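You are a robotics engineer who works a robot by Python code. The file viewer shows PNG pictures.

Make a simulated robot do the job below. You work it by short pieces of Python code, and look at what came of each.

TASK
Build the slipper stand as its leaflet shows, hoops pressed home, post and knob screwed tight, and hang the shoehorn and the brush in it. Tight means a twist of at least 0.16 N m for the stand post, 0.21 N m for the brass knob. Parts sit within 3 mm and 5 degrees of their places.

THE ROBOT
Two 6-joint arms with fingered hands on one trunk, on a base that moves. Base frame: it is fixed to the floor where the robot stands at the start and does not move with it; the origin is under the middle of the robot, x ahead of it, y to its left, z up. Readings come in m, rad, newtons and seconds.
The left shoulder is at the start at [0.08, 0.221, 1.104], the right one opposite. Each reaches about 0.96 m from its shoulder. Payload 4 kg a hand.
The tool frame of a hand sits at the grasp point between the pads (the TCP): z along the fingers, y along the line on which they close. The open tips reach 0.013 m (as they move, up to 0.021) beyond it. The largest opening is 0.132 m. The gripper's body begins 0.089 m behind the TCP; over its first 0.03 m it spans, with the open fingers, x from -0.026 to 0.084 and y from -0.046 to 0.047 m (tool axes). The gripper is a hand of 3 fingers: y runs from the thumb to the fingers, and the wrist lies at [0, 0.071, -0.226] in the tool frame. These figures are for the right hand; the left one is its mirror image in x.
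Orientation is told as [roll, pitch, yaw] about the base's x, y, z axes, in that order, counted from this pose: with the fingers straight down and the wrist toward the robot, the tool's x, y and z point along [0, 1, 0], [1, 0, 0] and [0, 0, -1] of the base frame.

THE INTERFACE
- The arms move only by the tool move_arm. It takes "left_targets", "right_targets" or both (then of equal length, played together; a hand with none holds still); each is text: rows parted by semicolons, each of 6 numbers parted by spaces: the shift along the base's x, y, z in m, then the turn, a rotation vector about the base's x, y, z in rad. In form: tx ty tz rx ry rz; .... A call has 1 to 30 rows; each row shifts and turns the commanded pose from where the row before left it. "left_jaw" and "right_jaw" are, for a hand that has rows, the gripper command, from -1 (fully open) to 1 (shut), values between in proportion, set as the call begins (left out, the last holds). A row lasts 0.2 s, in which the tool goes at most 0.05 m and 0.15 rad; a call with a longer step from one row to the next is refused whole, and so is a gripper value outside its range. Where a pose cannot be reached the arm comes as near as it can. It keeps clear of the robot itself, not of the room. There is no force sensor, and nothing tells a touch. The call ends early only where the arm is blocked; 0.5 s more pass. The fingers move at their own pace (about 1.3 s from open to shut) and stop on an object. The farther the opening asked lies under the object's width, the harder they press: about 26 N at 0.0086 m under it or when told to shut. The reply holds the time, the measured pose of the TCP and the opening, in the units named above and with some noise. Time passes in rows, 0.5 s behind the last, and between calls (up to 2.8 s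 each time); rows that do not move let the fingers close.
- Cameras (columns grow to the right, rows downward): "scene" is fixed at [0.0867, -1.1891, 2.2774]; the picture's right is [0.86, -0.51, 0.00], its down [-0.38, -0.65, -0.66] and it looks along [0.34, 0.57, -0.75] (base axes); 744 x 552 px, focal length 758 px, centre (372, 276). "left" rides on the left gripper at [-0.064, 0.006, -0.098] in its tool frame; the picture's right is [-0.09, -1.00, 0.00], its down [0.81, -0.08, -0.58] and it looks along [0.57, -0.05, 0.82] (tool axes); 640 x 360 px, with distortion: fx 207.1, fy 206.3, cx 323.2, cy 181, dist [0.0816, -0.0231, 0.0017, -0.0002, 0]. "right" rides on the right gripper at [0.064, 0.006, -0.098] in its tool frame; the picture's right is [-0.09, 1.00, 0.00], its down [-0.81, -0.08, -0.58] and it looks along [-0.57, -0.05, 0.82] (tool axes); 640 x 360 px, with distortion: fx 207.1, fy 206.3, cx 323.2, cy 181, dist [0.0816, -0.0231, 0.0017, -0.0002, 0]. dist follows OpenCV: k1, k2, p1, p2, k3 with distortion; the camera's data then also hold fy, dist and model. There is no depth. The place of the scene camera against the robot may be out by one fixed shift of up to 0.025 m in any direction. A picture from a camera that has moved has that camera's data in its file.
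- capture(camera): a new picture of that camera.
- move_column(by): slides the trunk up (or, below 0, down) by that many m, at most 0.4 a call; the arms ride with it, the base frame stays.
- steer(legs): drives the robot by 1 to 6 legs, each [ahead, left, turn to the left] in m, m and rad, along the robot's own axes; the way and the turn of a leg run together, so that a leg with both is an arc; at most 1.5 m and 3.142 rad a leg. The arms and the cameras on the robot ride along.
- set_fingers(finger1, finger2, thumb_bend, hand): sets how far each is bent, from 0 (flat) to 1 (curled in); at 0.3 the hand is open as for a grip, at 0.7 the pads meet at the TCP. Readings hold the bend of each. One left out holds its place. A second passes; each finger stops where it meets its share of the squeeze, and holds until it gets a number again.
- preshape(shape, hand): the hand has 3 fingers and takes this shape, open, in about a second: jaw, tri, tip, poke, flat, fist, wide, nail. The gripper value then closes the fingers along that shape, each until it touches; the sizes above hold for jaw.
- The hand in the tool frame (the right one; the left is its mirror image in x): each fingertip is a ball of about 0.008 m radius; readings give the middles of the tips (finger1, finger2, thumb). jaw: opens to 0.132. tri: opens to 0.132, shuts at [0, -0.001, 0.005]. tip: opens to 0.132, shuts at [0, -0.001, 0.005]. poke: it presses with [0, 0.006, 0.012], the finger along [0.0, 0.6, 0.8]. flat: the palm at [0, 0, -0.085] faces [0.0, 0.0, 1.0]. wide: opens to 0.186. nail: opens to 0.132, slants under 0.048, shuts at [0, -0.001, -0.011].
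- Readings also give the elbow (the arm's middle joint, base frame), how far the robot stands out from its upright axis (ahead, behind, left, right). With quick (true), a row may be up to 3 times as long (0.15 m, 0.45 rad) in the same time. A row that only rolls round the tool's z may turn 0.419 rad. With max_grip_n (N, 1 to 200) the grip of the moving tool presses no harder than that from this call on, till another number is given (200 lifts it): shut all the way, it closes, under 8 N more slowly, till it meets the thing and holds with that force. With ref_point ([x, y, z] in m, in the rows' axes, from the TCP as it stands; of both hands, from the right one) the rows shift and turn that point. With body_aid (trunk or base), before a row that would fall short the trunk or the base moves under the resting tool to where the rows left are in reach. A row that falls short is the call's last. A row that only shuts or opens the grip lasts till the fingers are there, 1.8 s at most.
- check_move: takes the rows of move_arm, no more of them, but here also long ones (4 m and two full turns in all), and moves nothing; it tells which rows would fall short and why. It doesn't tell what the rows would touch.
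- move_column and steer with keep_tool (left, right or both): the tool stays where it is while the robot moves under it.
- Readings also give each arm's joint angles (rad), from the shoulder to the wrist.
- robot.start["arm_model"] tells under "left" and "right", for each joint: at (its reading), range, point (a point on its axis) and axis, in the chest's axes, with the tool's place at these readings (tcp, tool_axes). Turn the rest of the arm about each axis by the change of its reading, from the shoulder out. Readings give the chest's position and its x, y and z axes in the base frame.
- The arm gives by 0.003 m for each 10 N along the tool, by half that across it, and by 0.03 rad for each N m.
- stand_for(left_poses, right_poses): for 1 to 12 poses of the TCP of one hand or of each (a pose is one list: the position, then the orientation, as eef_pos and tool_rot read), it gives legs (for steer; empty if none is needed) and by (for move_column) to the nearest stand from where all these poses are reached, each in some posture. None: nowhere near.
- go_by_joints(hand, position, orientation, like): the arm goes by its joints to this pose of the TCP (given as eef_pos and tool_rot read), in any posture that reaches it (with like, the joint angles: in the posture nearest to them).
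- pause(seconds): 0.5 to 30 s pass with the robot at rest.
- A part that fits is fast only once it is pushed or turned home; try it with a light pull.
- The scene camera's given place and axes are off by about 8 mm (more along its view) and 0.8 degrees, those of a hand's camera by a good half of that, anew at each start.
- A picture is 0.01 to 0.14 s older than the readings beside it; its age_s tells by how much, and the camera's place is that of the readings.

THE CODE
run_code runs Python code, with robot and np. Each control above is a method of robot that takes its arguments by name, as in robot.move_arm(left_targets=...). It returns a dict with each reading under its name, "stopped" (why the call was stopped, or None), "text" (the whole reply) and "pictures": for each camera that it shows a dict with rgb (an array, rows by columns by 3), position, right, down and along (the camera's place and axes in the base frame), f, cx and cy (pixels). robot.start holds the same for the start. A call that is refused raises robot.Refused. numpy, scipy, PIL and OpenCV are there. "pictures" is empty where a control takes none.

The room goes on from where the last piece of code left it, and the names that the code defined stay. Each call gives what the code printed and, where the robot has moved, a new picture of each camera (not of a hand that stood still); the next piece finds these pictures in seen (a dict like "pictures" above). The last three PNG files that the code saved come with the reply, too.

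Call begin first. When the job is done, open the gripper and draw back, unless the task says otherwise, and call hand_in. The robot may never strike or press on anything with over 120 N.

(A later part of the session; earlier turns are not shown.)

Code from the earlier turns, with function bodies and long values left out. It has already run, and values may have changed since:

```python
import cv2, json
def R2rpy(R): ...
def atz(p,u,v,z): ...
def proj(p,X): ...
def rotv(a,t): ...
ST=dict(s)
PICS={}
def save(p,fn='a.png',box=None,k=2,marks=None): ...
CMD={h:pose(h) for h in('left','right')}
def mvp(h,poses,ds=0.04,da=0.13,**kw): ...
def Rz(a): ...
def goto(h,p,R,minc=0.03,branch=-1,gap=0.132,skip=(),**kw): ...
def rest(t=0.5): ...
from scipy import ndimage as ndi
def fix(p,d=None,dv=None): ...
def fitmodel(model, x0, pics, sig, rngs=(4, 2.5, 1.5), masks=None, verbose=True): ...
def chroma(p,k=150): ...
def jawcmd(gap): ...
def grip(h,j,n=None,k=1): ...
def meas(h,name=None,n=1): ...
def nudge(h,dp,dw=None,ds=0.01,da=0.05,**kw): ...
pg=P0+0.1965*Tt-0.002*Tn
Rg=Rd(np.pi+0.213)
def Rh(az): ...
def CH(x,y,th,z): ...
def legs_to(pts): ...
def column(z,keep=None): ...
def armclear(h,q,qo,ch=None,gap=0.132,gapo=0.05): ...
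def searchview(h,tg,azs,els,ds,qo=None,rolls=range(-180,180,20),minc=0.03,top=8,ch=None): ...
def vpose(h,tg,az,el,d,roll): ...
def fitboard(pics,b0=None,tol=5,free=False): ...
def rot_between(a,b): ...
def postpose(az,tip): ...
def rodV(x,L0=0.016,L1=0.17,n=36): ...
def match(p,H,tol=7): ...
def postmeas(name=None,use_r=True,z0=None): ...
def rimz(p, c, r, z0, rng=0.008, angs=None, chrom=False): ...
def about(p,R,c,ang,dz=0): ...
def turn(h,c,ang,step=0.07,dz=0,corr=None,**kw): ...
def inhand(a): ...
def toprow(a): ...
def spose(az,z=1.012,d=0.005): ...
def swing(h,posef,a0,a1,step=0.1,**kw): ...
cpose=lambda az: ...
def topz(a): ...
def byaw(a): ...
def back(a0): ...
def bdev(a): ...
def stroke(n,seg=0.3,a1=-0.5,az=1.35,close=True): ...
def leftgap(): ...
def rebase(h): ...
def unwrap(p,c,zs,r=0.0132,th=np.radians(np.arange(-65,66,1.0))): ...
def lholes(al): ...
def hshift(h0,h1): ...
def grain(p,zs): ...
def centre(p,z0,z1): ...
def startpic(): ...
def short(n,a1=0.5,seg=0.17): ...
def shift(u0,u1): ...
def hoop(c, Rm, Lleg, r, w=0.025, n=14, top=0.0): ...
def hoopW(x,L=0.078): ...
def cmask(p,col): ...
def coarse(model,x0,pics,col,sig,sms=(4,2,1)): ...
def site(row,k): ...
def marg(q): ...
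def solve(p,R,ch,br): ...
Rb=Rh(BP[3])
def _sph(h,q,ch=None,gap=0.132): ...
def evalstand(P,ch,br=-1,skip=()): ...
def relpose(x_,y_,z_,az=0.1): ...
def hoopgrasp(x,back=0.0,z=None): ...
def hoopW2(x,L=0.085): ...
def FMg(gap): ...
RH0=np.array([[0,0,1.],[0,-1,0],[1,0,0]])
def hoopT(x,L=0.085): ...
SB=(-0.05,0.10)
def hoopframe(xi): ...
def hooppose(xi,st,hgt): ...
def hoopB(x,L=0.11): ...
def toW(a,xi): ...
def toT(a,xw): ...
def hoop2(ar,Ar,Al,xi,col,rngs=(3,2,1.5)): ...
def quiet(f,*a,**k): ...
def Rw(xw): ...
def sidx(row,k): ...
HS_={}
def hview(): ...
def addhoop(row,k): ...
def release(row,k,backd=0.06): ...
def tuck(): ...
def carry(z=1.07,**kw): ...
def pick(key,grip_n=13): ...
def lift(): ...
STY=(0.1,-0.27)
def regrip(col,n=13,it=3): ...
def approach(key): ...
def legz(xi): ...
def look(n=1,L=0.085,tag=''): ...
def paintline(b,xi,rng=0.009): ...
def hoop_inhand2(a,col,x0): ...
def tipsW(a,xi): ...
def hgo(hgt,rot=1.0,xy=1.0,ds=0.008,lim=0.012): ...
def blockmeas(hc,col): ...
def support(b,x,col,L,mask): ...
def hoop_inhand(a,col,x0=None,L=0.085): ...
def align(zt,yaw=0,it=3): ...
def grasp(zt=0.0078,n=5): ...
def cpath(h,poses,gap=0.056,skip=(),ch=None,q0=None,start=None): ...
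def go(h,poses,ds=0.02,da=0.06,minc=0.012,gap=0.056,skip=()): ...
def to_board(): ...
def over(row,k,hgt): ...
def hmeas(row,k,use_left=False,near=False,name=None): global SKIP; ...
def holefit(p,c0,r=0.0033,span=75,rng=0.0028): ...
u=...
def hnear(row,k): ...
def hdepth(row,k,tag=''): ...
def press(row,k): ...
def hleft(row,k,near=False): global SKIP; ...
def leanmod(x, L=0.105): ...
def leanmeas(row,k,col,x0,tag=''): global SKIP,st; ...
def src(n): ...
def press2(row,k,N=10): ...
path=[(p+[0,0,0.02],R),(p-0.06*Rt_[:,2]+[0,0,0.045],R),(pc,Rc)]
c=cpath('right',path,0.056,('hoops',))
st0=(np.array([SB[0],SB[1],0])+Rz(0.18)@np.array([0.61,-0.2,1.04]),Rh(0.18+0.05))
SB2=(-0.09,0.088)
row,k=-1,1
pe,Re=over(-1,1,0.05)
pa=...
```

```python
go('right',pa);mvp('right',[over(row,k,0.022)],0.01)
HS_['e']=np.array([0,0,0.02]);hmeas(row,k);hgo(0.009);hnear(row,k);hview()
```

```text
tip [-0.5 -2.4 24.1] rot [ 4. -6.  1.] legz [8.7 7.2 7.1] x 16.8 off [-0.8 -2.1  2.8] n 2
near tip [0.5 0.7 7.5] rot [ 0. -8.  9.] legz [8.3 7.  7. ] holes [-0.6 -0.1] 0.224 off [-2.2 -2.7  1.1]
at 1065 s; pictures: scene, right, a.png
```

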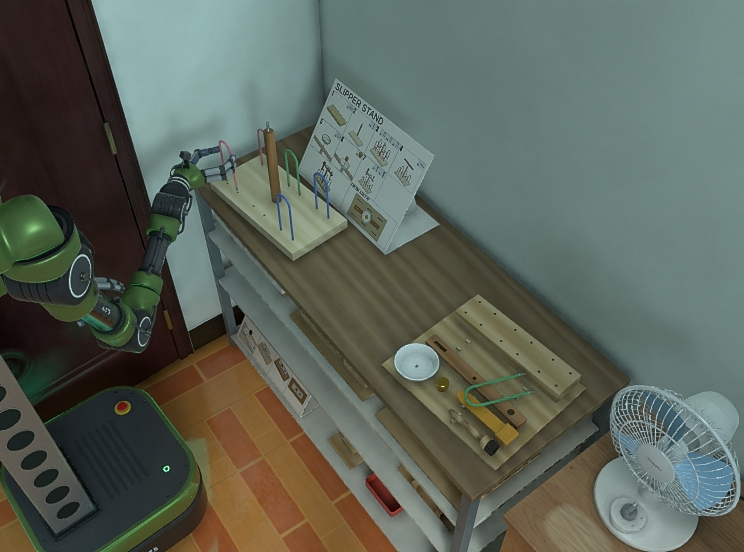

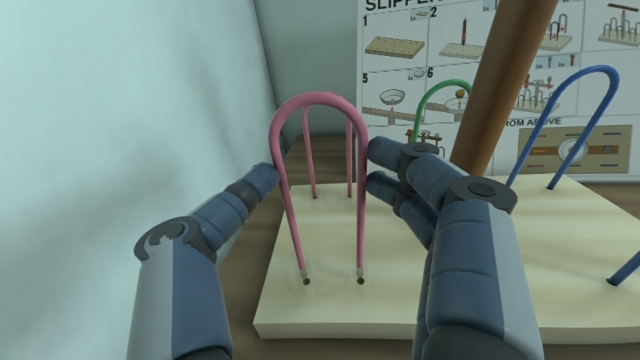

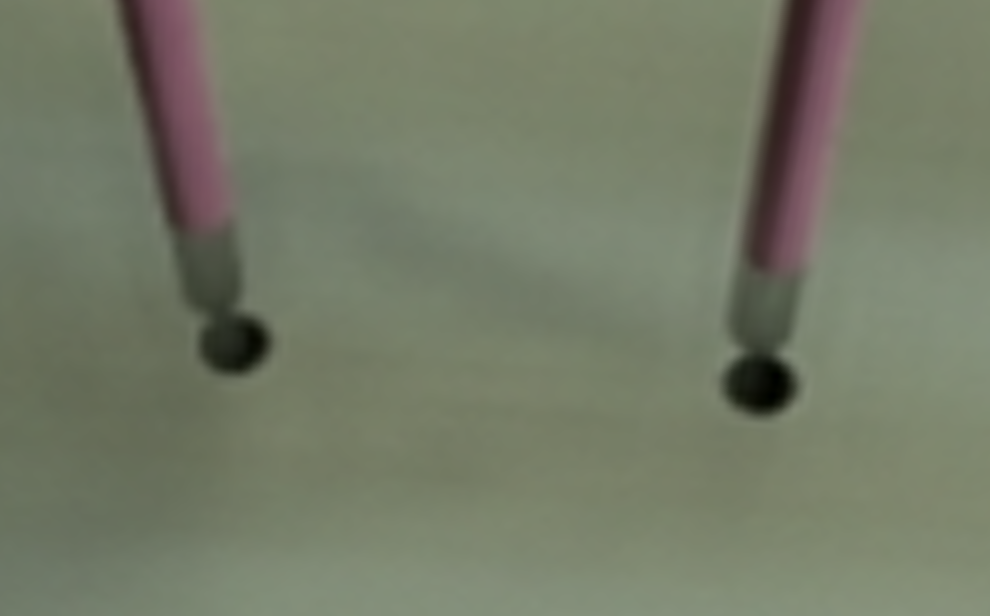

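```python
hgo(0.0025,0.5,0.6);e,w=hnear(row,k)
if np.linalg.norm(e[:2])<0.0012:
    hgo(-0.005,0.5,0.7,0.002);hdepth(row,k,'in')
hview()
```

```text
near tip [-0.8 -0.8  2.6] rot [-6. -3. -5.] legz [8.1 6.6 6.7] holes [ 0.2 -0.7] 0.222 off [-1.9 -3.8  1.1]
in tip [-0.5 -0.  -4.3] legz [8.  7.8 7.7] x 16.3 rot [-0.005  0.006 -0.008] off [-2.  -2.1  2.1]
at 1068 s; pictures: scene, right, a.png
```

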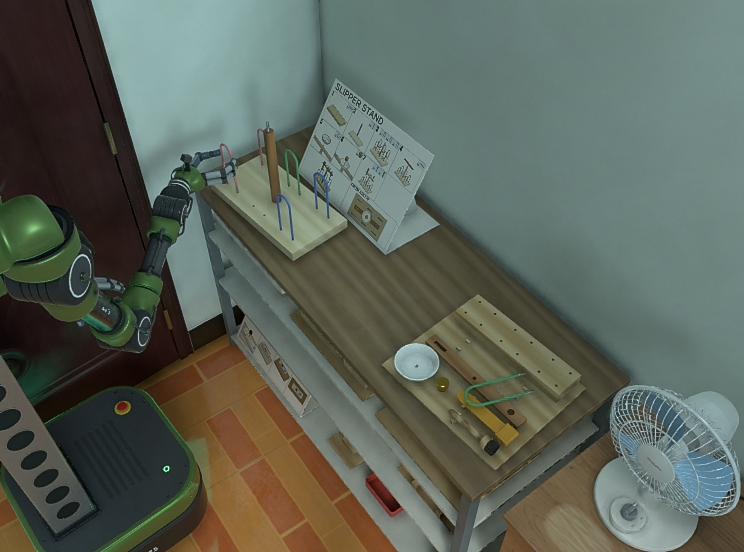

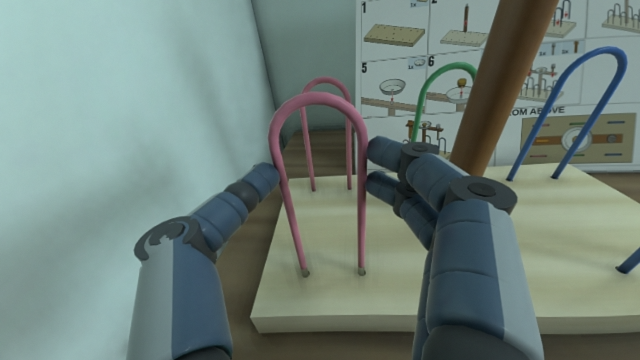

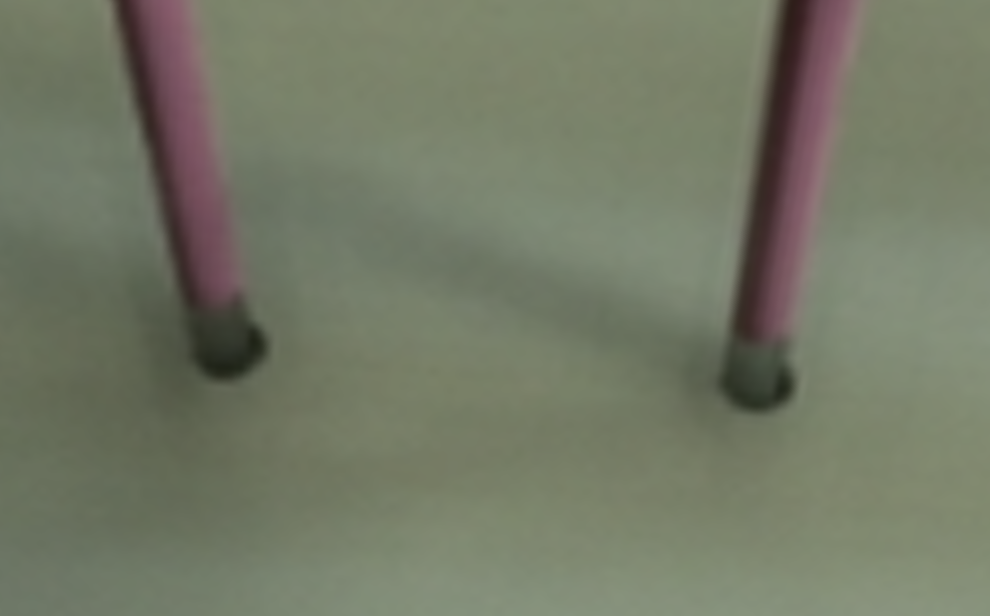

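```python
d,o0,x0=hdepth(row,k,'in')
nudge('right',[0,0,-0.014-d],ds=0.003);d,o0,x1=hdepth(row,k,'deep')
if d<-0.011:
    grip('right',jawcmd(0.064));align(0.006,0.0,it=3)
    grip('right',1,5);rest();look(2,tag='grip');hdepth(row,k,'regrip')
hview()
```

```text
in tip [-0.4 -0.1 -4.3] legz [7.8 8.  7.9] x 16.3 rot [ 0.002  0.005 -0.009] off [-2.  -2.1  2.1]
deep tip [ -0.4  -0.  -13.9] legz [7.2 8.9 8.5] x 16.4 rot [ 0.029  0.016 -0.008] off [-0.9 -1.5  2.1]
open t 1071.8 legz [13.6 11.4  9.9] x,y [13.4  1.2] rot [-0.059  0.063 -0.002] gap 0.0634
open t 1072.9 legz [ 6.7 10.6  8.7] x,y [17.   0.7] rot [0.058 0.076 0.002] gap 0.0634
open t 1074.2 legz [4.8 8.7 6.8] x,y [16.1  0.7] rot [0.059 0.08  0.003] gap 0.0634
grip t 1075.8 legz [4.3 8.  6.3] x,y [16.2  0.9] rot [0.057 0.073 0.003] gap 0.0522
regrip tip [ -1.3  -0.5 -16.8] legz [4.5 7.9 6.1] x 16.2 rot [0.049 0.073 0.002] off [-1.4 -1.4  1.7]
at 1076 s; pictures: scene, right, a.png
```

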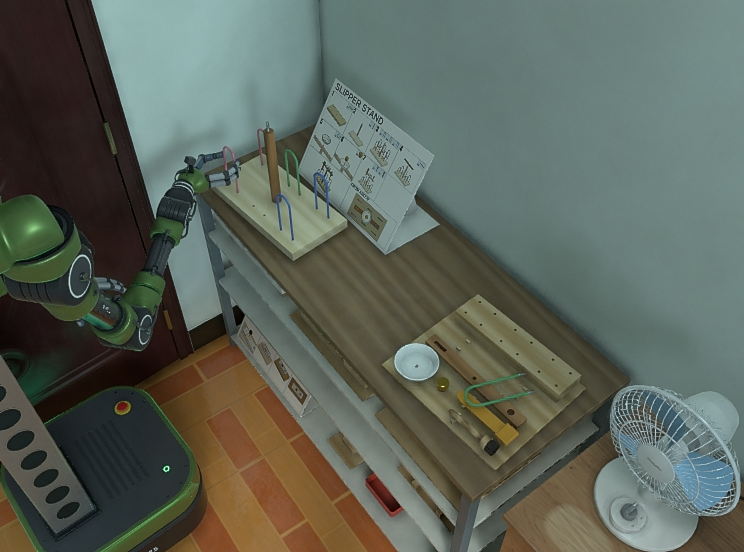

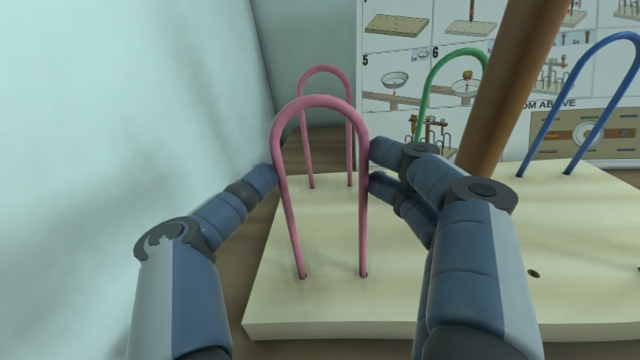

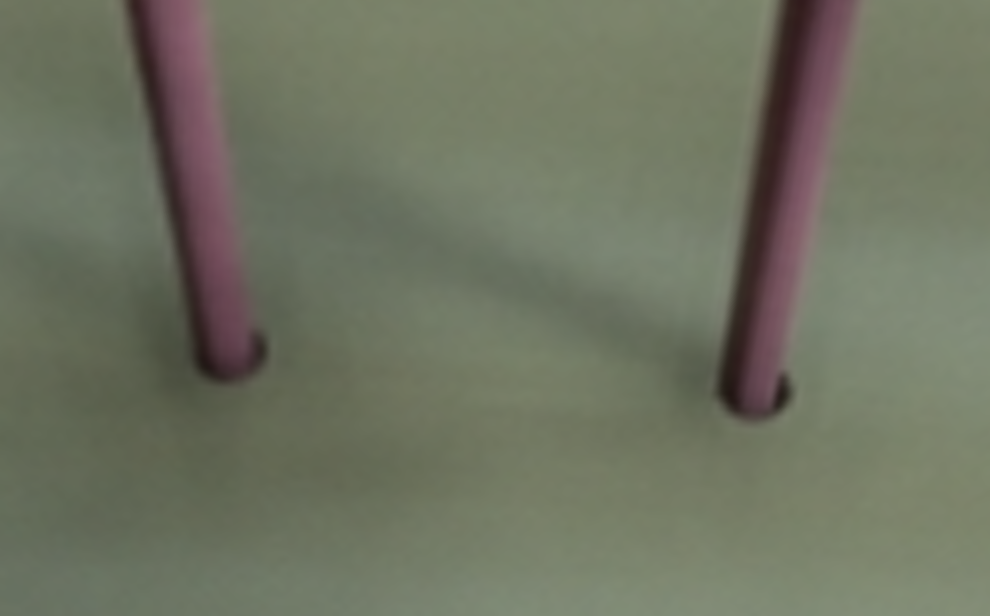

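```python
for i in range(3):
    xi=HS_['xi'];lean=xi[4]
    if abs(lean)<0.015:break
    nudge('right',-np.clip(lean*0.11,-0.004,0.004)*CMD['right'][1][:,2],ds=0.002);hdepth(row,k,'upright')
hview()
```

```text
upright tip [ -0.4   0.1 -16.3] legz [4.8 7.3 6.3] x 16.6 rot [ 0.039  0.041 -0.   ] off [-0.6 -0.8  2.1]
upright tip [ -0.9  -0.1 -16.8] legz [4.9 6.3 6.3] x 16.2 rot [0.028 0.001 0.001] off [-1.3 -1.6  1.9]
at 1079 s; pictures: scene, right, a.png
```

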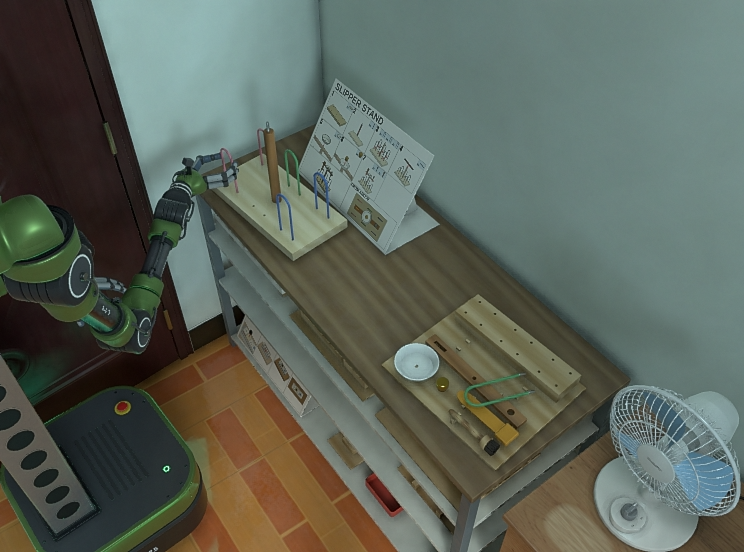

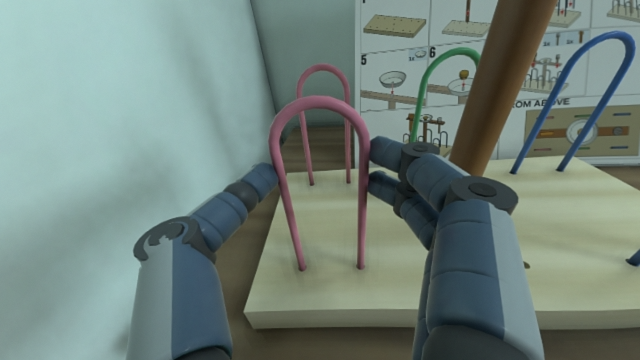

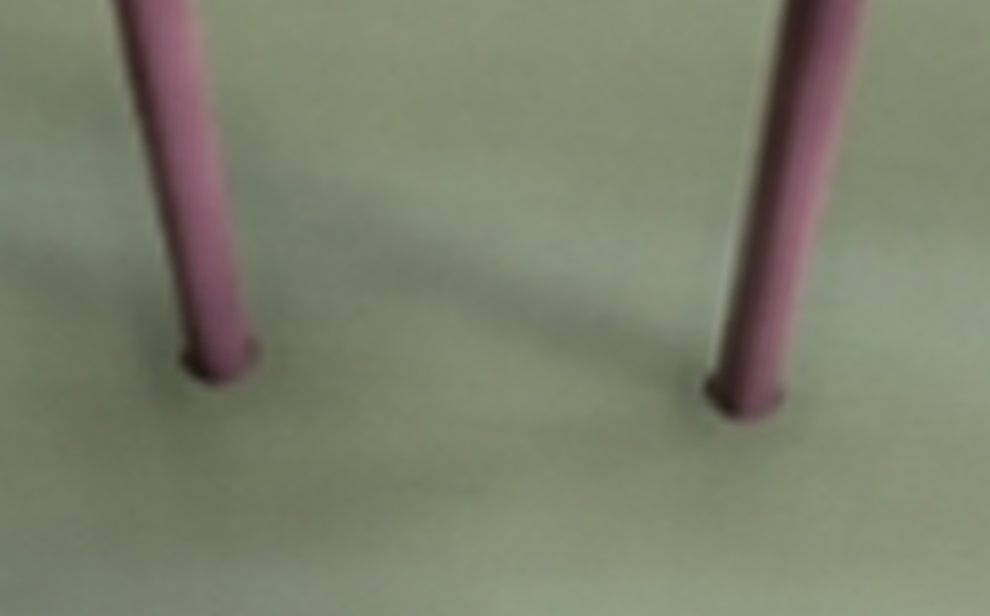

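```python
def press3(row,k,N=10,give=3.6,pull=0.003):
    grip('right',1,N);d,o0,x1=hdepth(row,k,'seat')
    for i in range(7):
        nudge('right',[0,0,-0.0013],ds=0.001);d,o,x_=hdepth(row,k,'press')
        z=legz(HS_['xi'])
        if o-o0>give or x_-x1>0.0015 or z.max()>11 or z.min()<3:break
    nudge('right',[0,0,(o-o0)*0.001+0.0003],ds=0.002);d0,o1,_=hdepth(row,k,'relax')
    nudge('right',[0,0,pull],ds=0.001);d1,o2,_=hdepth(row,k,'pull')
    nudge('right',[0,0,-pull-0.0005],ds=0.001);hdepth(row,k,'back')
press3(row,k);hview()
```

```text
seat tip [ -1.   -0.1 -16.9] legz [5.1 6.2 6.1] x 16.2 rot [0.021 0.002 0.001] off [-1.4 -1.6  1.9]
press tip [ -1.1  -1.4 -17.1] legz [5.  6.2 6.2] x 16.6 rot [ 0.023  0.001 -0.001] off [-1.5 -2.5  2.5]
press tip [ -0.5  -0.1 -16.7] legz [5.6 5.2 5.1] x 16.0 rot [-0.01   0.002  0.003] off [-0.7 -1.4  5. ]
press tip [ -1.3  -0.7 -17.6] legz [5.8 5.  4.9] x 16.5 rot [-0.017  0.002  0.004] off [-1.5 -2.1  4.8]
press tip [ -0.1  -0.3 -17.3] legz [6.  5.1 5.1] x 17.4 rot [-0.018  0.001  0.004] off [-0.8 -1.6  5.5]
press tip [ -0.2   0.8 -17.6] legz [6.8 6.  5.9] x 19.0 rot [-0.016  0.002  0.006] off [-1.8 -0.8  4.8]
relax tip [  0.1  -0.5 -17.5] legz [6.6 6.1 6.2] x 18.5 rot [-0.009 -0.001  0.005] off [-1.1 -2.1  2.3]
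pull tip [  0.2   0.4 -17.8] legz [6.7 6.2 6.2] x 18.2 rot [-0.01  -0.003  0.004] off [-1.2 -0.9 -0.6]
back tip [  0.8   0.2 -16.3] legz [6.4 6.4 6.3] x 18.5 rot [-0.002  0.004  0.004] off [ 0.  -0.8  4.1]
at 1090 s; pictures: scene, a.png
```

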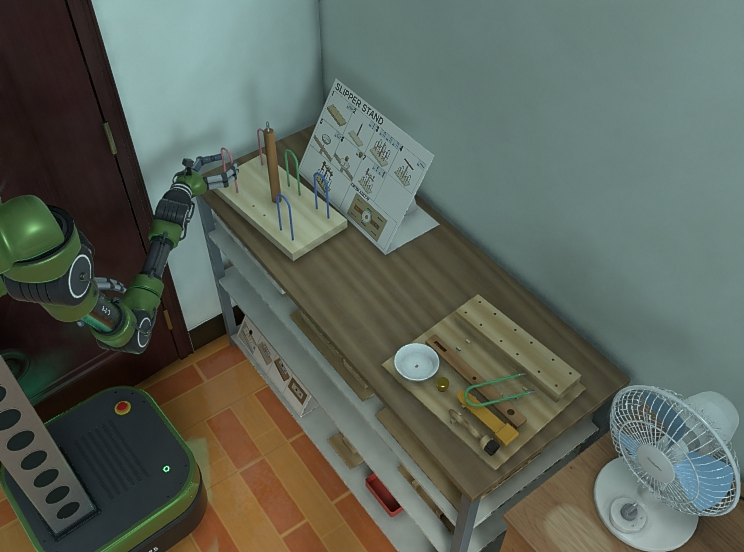

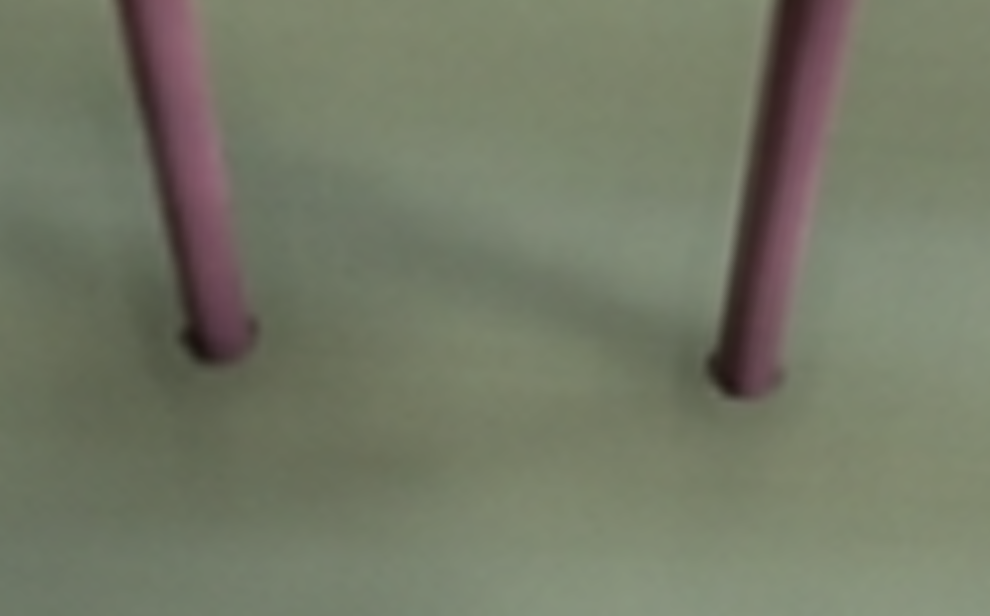

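```python
release(row,k,0.05)
p,R=CMD['right'];pc,Rc=relpose(0.61,-0.2,1.06,0.05)
pa=[(p+[0,0,0.12],R),(np.r_[pc[:2],1.06],Rc)]
print(cpath('right',pa,0.078))
go('right',pa,0.035,0.1,gap=0.078)
legs_to([STY])
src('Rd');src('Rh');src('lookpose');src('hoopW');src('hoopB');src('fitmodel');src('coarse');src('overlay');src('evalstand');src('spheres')
```

```text
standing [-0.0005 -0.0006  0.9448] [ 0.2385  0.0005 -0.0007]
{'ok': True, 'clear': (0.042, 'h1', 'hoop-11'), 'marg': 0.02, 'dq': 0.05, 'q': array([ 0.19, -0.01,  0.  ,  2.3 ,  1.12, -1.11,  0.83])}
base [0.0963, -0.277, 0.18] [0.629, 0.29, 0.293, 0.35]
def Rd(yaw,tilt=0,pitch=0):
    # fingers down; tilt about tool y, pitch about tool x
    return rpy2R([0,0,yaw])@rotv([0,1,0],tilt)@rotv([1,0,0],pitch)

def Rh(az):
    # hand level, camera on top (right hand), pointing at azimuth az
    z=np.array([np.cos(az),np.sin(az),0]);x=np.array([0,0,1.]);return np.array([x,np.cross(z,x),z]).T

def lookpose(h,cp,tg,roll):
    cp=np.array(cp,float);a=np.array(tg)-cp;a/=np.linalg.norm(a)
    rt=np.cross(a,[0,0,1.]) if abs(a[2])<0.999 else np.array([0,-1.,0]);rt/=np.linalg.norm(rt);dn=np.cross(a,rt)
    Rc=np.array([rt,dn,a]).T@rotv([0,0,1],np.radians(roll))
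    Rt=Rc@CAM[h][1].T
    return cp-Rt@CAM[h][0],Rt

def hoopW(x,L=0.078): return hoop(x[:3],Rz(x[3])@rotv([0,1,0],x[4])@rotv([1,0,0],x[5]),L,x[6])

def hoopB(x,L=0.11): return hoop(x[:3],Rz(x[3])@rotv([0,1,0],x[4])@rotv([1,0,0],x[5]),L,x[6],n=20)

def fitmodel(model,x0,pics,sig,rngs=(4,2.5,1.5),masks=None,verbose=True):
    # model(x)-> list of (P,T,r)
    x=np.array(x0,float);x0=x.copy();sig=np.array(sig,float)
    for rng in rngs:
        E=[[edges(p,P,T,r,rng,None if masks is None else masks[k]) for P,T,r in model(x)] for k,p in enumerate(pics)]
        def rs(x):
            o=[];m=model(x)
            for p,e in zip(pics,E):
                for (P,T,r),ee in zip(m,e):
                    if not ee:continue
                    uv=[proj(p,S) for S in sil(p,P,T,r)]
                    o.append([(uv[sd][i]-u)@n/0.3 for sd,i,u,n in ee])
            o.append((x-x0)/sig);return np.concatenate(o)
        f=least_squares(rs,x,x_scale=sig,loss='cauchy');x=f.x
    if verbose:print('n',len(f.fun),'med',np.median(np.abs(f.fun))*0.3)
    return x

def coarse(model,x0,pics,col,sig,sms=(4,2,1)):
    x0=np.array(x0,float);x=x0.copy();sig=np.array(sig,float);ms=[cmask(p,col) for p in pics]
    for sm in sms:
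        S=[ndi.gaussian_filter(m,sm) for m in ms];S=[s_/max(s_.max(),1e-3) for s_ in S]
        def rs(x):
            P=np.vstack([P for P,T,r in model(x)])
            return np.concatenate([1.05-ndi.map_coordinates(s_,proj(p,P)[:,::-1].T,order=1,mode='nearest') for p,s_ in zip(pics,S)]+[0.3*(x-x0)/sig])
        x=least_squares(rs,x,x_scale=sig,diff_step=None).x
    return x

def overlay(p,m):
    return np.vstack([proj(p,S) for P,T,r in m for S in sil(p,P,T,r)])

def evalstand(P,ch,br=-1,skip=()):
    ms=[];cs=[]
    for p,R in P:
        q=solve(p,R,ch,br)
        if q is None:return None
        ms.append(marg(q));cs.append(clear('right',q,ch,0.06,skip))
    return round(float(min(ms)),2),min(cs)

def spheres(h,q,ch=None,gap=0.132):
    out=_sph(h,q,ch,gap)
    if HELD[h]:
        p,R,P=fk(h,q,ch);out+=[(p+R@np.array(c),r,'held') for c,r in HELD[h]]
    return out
at 1100 s; pictures: scene, right, left
```

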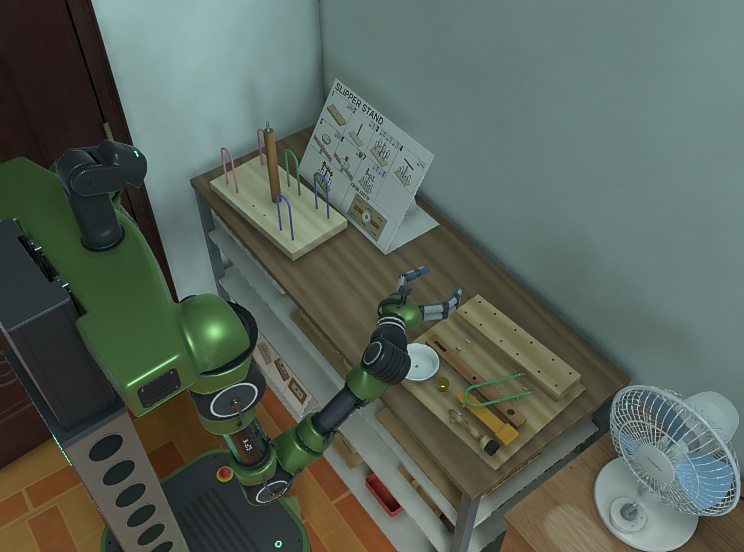

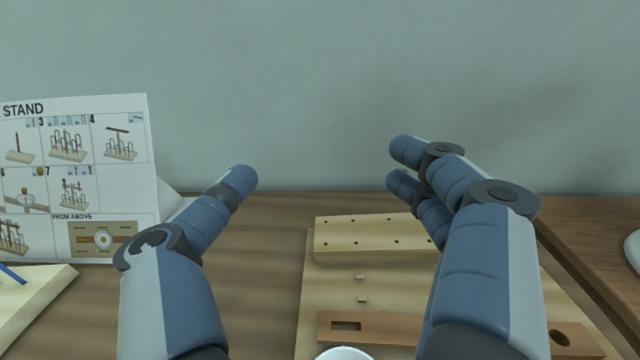

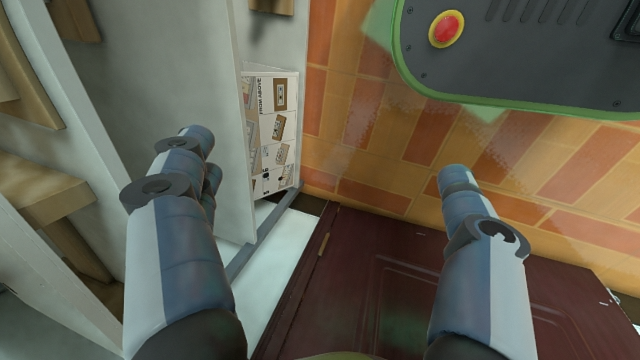

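```python
print(list(PICS.keys()))
p=PICS['f2'];print(p['position'],p['along'],p['h'])
save(p,k=2)
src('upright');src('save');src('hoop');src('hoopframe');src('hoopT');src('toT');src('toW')
```

```text
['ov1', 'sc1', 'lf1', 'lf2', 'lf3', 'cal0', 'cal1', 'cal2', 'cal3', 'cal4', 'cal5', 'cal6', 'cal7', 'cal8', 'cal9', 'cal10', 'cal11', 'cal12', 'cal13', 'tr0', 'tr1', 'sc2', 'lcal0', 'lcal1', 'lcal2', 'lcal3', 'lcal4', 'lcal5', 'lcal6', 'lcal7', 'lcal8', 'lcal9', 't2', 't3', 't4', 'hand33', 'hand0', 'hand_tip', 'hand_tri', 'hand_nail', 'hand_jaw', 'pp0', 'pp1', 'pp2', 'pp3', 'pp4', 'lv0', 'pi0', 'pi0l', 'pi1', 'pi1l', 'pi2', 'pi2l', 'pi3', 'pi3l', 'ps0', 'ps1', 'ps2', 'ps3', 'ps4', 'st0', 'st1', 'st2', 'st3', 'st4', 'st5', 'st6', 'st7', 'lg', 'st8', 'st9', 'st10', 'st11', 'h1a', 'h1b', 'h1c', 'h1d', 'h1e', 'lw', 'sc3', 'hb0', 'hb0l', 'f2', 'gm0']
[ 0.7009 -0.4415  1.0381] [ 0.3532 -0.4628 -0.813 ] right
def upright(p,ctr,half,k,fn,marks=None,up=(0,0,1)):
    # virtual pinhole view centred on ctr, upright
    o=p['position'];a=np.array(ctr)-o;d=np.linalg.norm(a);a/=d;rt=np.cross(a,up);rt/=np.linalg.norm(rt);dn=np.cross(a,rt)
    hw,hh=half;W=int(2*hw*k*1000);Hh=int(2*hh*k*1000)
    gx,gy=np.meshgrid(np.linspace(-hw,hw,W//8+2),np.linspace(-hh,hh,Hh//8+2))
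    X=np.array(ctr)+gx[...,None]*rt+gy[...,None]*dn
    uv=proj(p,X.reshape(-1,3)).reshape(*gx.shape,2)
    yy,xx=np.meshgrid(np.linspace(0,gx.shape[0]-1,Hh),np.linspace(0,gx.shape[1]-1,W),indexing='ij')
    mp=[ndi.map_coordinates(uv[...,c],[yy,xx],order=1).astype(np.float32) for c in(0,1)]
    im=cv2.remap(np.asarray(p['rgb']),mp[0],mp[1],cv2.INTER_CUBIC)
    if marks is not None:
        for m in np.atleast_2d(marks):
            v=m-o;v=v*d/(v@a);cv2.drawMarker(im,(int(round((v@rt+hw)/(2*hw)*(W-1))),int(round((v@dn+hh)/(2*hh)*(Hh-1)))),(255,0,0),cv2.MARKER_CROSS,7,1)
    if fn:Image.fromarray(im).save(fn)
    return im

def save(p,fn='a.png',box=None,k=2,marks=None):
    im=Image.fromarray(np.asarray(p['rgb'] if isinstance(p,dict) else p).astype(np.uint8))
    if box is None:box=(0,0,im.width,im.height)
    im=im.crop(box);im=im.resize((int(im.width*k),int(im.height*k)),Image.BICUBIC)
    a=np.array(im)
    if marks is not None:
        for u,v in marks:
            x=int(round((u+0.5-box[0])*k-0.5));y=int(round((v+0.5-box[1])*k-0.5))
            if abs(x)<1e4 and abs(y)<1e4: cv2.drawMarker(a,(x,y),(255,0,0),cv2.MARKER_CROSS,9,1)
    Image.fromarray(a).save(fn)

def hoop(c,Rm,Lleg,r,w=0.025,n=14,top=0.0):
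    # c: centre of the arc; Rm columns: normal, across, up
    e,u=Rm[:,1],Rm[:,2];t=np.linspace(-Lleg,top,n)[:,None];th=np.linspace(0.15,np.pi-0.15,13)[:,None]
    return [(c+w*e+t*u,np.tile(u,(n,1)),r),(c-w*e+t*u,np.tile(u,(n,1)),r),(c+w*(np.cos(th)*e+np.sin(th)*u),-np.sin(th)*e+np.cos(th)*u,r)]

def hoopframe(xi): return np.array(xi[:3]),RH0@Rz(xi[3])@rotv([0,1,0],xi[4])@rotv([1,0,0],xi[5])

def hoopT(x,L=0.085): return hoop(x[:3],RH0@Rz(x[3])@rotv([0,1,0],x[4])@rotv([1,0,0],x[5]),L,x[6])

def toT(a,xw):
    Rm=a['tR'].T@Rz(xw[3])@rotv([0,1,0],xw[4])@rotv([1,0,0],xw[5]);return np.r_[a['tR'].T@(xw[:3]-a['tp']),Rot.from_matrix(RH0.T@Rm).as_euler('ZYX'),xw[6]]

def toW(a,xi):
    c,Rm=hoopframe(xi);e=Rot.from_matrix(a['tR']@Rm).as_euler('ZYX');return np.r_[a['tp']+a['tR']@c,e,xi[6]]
at 1100 s; pictures: a.png
```

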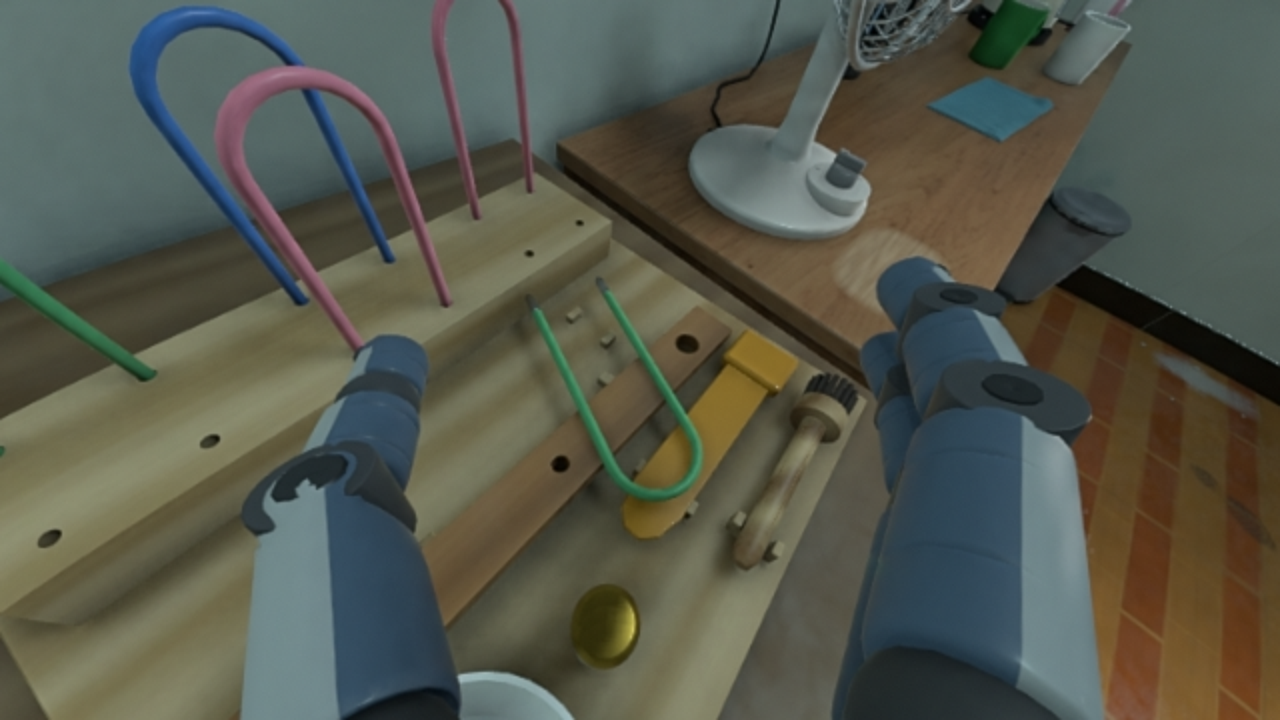

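```python
p=fix(PICS['f2'])
# rough flat model: arc centre (x,y,z), direction of 'up' (toward crown) angle, tilt, roll
def flatR(x):
    u=np.array([np.cos(x[3]),np.sin(x[3]),0]);n=np.array([0,0,-1.]);Rm=np.array([n,np.cross(u,n),u]).T
    return Rm@rotv([0,1,0],x[4])@rotv([0,0,1],x[5])
def hoopF(x,L=0.115): return hoop(x[:3],flatR(x),L,x[6],n=20)
cr=atz(p,(332,247),0.829);t1=atz(p,(265,148),0.829);t2=atz(p,(299,139),0.829);print(cr,t1,t2)
u=cr-(t1+t2)/2;u/=np.linalg.norm(u);XF=np.r_[cr-0.025*u,np.arctan2(u[1],u[0]),0,0,0.0027];print(XF,np.linalg.det(flatR(XF)))
print(RH0)
Rg=flatR(XF)@RH0.T;print(Rg,R2rpy(Rg))
pg=XF[:3]-Rg@np.array([0.0165,0,0.007])
for bx,by in [(0.096,-0.277),(0.16,-0.27),(0.2,-0.35),(0.16,-0.4)]:
  for cz in (1.24,1.35,1.45):
    ch=CH(bx,by,0.18,cz)
    print(bx,by,cz,[None if q is None else q.round(2) for q in (solve(pg,Rg,ch,-1),solve(pg+[0,0,0.12],Rg,ch,-1))])
```

```text
Traceback (most recent call last):
  File "code139", line 7, in <module>
    cr=atz(p,(332,247),0.829);t1=atz(p,(265,148),0.829);t2=atz(p,(299,139),0.829);print(cr,t1,t2)
TypeError: atz() missing 1 required positional argument: 'z'
at 1100 s; pictures: none, as the robot has not moved
```

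```python
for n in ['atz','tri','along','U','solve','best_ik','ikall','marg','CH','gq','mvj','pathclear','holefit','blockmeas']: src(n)
cr=atz(p,332,247,0.829);t1=atz(p,265,148,0.829);t2=atz(p,299,139,0.829);print(cr,t1,t2)
u=cr-(t1+t2)/2;u/=np.linalg.norm(u);XF=np.r_[cr-0.025*u,np.arctan2(u[1],u[0]),0,0,0.0027];print(XF,np.linalg.det(flatR(XF)))
print(RH0)
Rg=flatR(XF)@RH0.T;print(Rg,R2rpy(Rg))
pg=XF[:3]-Rg@np.array([0.0165,0,0.007])
for bx,by in [(0.096,-0.277),(0.16,-0.27),(0.2,-0.35),(0.16,-0.4)]:
  for cz in (1.24,1.35,1.45):
    ch=CH(bx,by,0.18,cz)
    print(bx,by,cz,[None if q is None else q.round(2) for q in (solve(pg,Rg,ch,-1),solve(pg+[0,0,0.12],Rg,ch,-1))])
```

```text
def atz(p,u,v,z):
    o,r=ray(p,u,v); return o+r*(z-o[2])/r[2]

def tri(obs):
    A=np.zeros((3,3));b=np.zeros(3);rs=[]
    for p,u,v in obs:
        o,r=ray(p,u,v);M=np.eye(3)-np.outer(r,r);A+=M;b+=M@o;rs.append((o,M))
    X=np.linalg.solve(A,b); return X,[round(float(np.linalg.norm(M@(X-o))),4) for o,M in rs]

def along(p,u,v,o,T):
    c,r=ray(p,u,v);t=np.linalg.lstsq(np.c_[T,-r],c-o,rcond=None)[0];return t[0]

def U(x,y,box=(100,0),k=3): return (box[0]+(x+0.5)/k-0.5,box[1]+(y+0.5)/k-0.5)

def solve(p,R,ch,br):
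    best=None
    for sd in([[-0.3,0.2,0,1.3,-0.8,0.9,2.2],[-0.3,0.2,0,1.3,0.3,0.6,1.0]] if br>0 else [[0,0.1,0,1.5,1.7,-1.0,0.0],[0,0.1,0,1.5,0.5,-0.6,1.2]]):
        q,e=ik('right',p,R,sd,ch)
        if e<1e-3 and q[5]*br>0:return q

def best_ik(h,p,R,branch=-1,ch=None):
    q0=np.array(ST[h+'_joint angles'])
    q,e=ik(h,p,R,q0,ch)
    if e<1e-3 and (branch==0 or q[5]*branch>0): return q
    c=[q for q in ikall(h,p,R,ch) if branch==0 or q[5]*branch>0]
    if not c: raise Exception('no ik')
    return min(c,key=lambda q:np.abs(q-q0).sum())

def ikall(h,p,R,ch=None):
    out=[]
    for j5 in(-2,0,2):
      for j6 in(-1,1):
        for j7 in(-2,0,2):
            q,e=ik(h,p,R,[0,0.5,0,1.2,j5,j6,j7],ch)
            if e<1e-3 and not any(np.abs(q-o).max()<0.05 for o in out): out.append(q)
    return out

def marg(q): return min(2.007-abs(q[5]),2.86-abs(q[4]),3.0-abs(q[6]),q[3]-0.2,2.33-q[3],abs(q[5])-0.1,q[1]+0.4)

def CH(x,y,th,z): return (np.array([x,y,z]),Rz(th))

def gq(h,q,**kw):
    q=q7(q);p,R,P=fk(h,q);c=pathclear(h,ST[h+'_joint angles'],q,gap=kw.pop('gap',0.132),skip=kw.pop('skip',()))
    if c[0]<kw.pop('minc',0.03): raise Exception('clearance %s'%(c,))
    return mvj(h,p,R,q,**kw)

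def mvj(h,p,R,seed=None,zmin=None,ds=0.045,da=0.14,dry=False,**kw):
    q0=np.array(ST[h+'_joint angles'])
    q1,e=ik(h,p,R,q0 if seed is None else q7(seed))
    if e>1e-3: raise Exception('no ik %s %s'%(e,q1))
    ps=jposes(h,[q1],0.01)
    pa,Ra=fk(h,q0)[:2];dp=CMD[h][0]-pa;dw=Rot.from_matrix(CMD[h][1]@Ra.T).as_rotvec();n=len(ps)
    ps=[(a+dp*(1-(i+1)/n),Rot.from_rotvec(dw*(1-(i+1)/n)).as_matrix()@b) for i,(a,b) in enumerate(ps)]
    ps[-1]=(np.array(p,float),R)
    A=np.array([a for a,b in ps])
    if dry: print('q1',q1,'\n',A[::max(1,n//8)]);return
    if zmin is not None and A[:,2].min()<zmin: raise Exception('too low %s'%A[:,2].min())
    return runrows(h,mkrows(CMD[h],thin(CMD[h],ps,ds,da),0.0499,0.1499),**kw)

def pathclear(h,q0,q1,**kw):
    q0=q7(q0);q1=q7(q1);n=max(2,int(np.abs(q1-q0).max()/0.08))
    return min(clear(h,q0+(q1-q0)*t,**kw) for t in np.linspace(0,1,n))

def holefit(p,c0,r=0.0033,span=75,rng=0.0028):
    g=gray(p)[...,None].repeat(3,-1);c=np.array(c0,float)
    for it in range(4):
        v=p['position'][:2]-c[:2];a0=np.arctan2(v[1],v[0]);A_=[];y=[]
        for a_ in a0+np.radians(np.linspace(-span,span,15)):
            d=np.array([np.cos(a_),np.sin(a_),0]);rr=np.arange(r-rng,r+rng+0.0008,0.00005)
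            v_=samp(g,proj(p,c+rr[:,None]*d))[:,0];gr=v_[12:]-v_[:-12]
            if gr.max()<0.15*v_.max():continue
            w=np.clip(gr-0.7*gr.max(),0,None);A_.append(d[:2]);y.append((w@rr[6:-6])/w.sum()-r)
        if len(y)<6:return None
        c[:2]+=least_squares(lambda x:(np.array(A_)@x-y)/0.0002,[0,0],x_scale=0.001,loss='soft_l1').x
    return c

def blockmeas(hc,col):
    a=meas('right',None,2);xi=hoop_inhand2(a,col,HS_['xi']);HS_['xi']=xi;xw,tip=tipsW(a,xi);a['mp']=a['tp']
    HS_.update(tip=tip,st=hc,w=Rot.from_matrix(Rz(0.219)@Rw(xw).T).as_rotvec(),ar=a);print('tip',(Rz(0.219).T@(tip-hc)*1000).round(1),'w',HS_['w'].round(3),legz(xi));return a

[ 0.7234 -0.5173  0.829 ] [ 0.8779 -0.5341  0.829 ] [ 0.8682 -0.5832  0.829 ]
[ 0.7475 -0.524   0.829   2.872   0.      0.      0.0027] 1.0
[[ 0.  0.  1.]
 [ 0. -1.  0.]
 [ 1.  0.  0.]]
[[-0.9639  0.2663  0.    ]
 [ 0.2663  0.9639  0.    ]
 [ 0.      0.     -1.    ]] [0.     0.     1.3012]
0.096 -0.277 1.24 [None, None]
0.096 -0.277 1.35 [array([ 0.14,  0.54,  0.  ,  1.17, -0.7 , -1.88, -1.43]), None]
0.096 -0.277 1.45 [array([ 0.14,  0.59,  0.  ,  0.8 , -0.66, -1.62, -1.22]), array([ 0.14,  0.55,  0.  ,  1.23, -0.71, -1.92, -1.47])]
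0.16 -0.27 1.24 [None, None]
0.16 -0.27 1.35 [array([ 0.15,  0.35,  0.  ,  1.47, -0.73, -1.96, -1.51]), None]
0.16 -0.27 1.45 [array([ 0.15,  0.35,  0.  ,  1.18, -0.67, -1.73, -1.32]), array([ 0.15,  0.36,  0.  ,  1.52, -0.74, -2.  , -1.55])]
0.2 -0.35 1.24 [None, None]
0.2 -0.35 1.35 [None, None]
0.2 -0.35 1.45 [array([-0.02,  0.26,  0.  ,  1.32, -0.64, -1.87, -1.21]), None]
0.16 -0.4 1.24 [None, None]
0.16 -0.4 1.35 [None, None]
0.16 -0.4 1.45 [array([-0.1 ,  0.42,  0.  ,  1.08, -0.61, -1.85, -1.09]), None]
at 1100 s; pictures: none, as the robot has not moved
```

```python
column(1.45)
goto('right',pg+[0,0,0.10],Rg,gap=0.078,minc=0.03,skip=('hoops',))
a1=meas('right','gf1',2)
mvp('right',[(pg+[0,0,0.045],Rg)],0.02)
a2=meas('right','gf2',2)
save(a2,k=2)
```

```text
at 1112 s; pictures: scene, right, left, a.png
```

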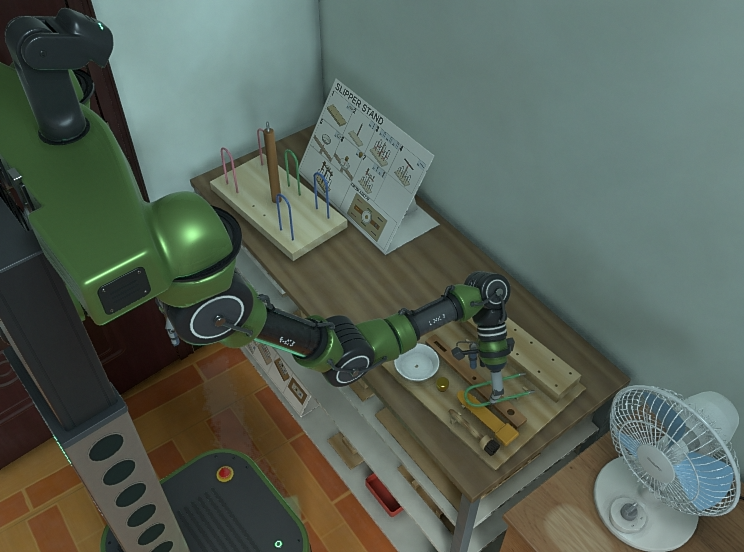

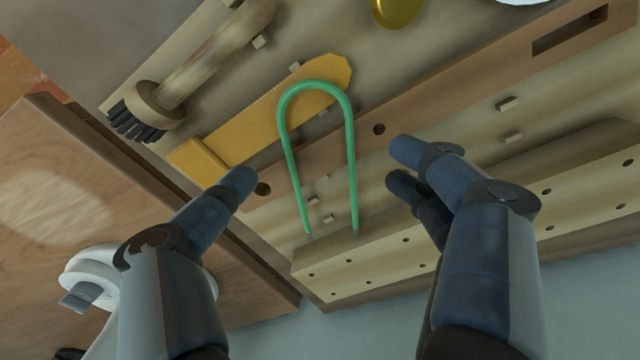

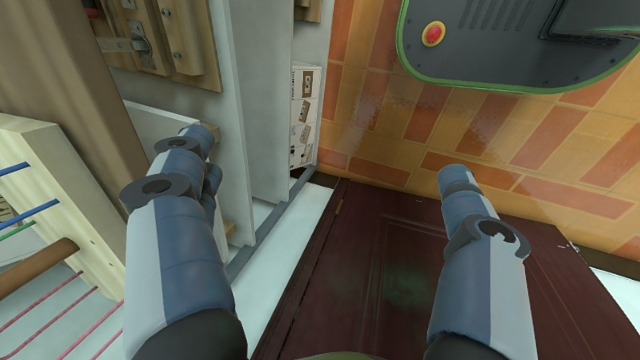

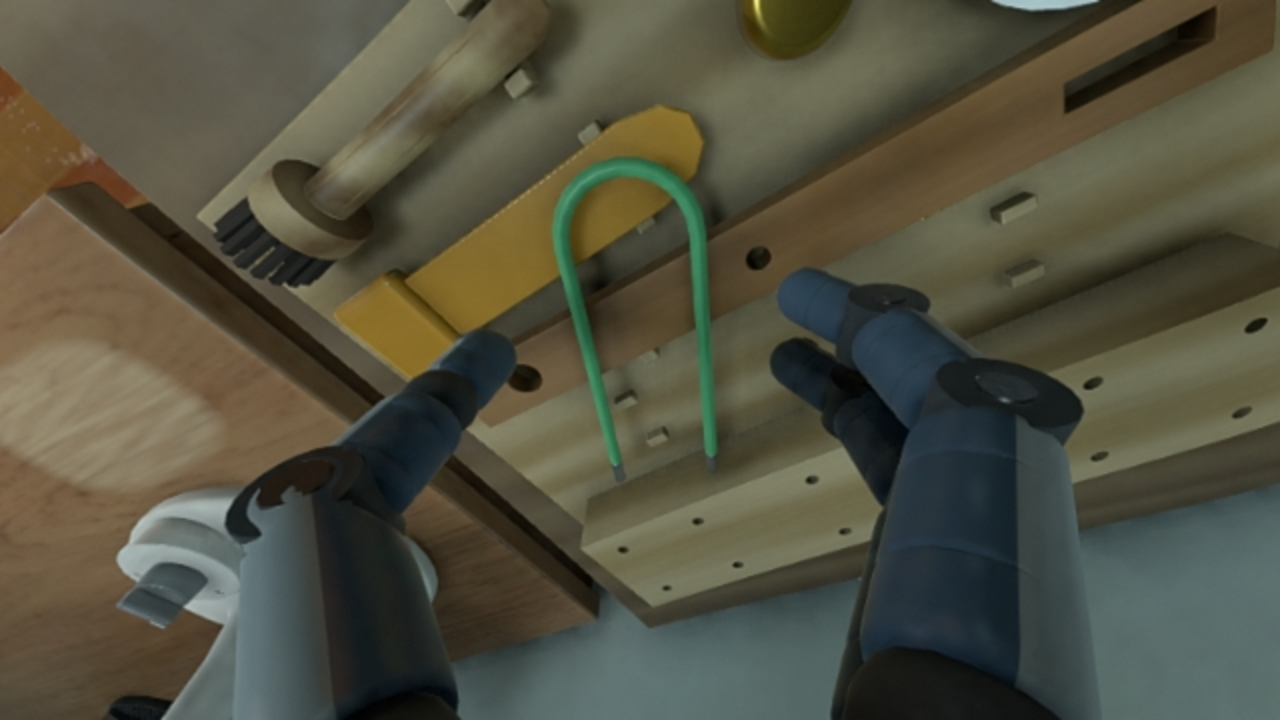

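```python
pics=[fix(a1),fix(a2),fix(PICS['f2'])];sg=[0.004,0.004,0.002,0.04,0.03,0.03,0.0002]
XF=coarse(hoopF,XF,pics[:2],'g',sg,(3,2,1));XF=fitmodel(hoopF,XF,[chroma(q) for q in pics[:2]],sg,rngs=(2,1.5));print(XF)
def ortho(p,c,z,half,k,marks=None,ang=0.0,circ=None):
    # plan view of the plane at height z; picture up = direction ang
    ex=np.array([np.cos(ang),np.sin(ang),0]);ey=np.array([np.sin(ang),-np.cos(ang),0]);hw,hh=half
    W=int(2*hw*k*1000);Hh=int(2*hh*k*1000);c=np.r_[c[:2],z]
    gx,gy=np.meshgrid(np.linspace(-hw,hw,W//8+2),np.linspace(hh,-hh,Hh//8+2))
    X=c+gx[...,None]*ey+gy[...,None]*ex;uv=proj(p,X.reshape(-1,3)).reshape(*gx.shape,2)
    yy,xx=np.meshgrid(np.linspace(0,gx.shape[0]-1,Hh),np.linspace(0,gx.shape[1]-1,W),indexing='ij')
    mp=[ndi.map_coordinates(uv[...,c_],[yy,xx],order=1).astype(np.float32) for c_ in(0,1)]
    im=cv2.remap(np.asarray(p['rgb']),mp[0],mp[1],cv2.INTER_CUBIC)
    px=lambda m:(int(round(((m-c)@ey+hw)/(2*hw)*(W-1))),int(round((hh-(m-c)@ex)/(2*hh)*(Hh-1))))
    for m in ([] if marks is None else np.atleast_2d(marks)): cv2.drawMarker(im,px(m),(255,0,0),cv2.MARKER_CROSS,7,1)
    for m,r in circ or []: cv2.circle(im,px(m),int(round(r*k*1000)),(255,0,0),1)
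    return im
Rg=flatR(XF)@RH0.T;GX=0.088
pg=XF[:3]-Rg@np.array([GX,0,0.007])
tips=[(pg+Rg@np.array(t),0.008) for g_ in(0.0357,0.041) for t in([0.012,g_,0.005],[-0.012,g_,0.005],[0,-g_,0.005])]
save(np.hstack([ortho(q,pg+0.03*Rg[:,0],0.826,(0.07,0.1),4,ang=XF[3],circ=tips) for q in pics[:2]]),k=1)
print(pg,R2rpy(Rg))
```

```text
n 219 med 0.2288623108643253
[ 0.7444 -0.5268  0.8307  2.9167  0.0154 -0.0253  0.003 ]
[ 0.83   -0.5466  0.839 ] [-0.0154 -0.0253  1.3463]
at 1112 s; pictures: a.png
```

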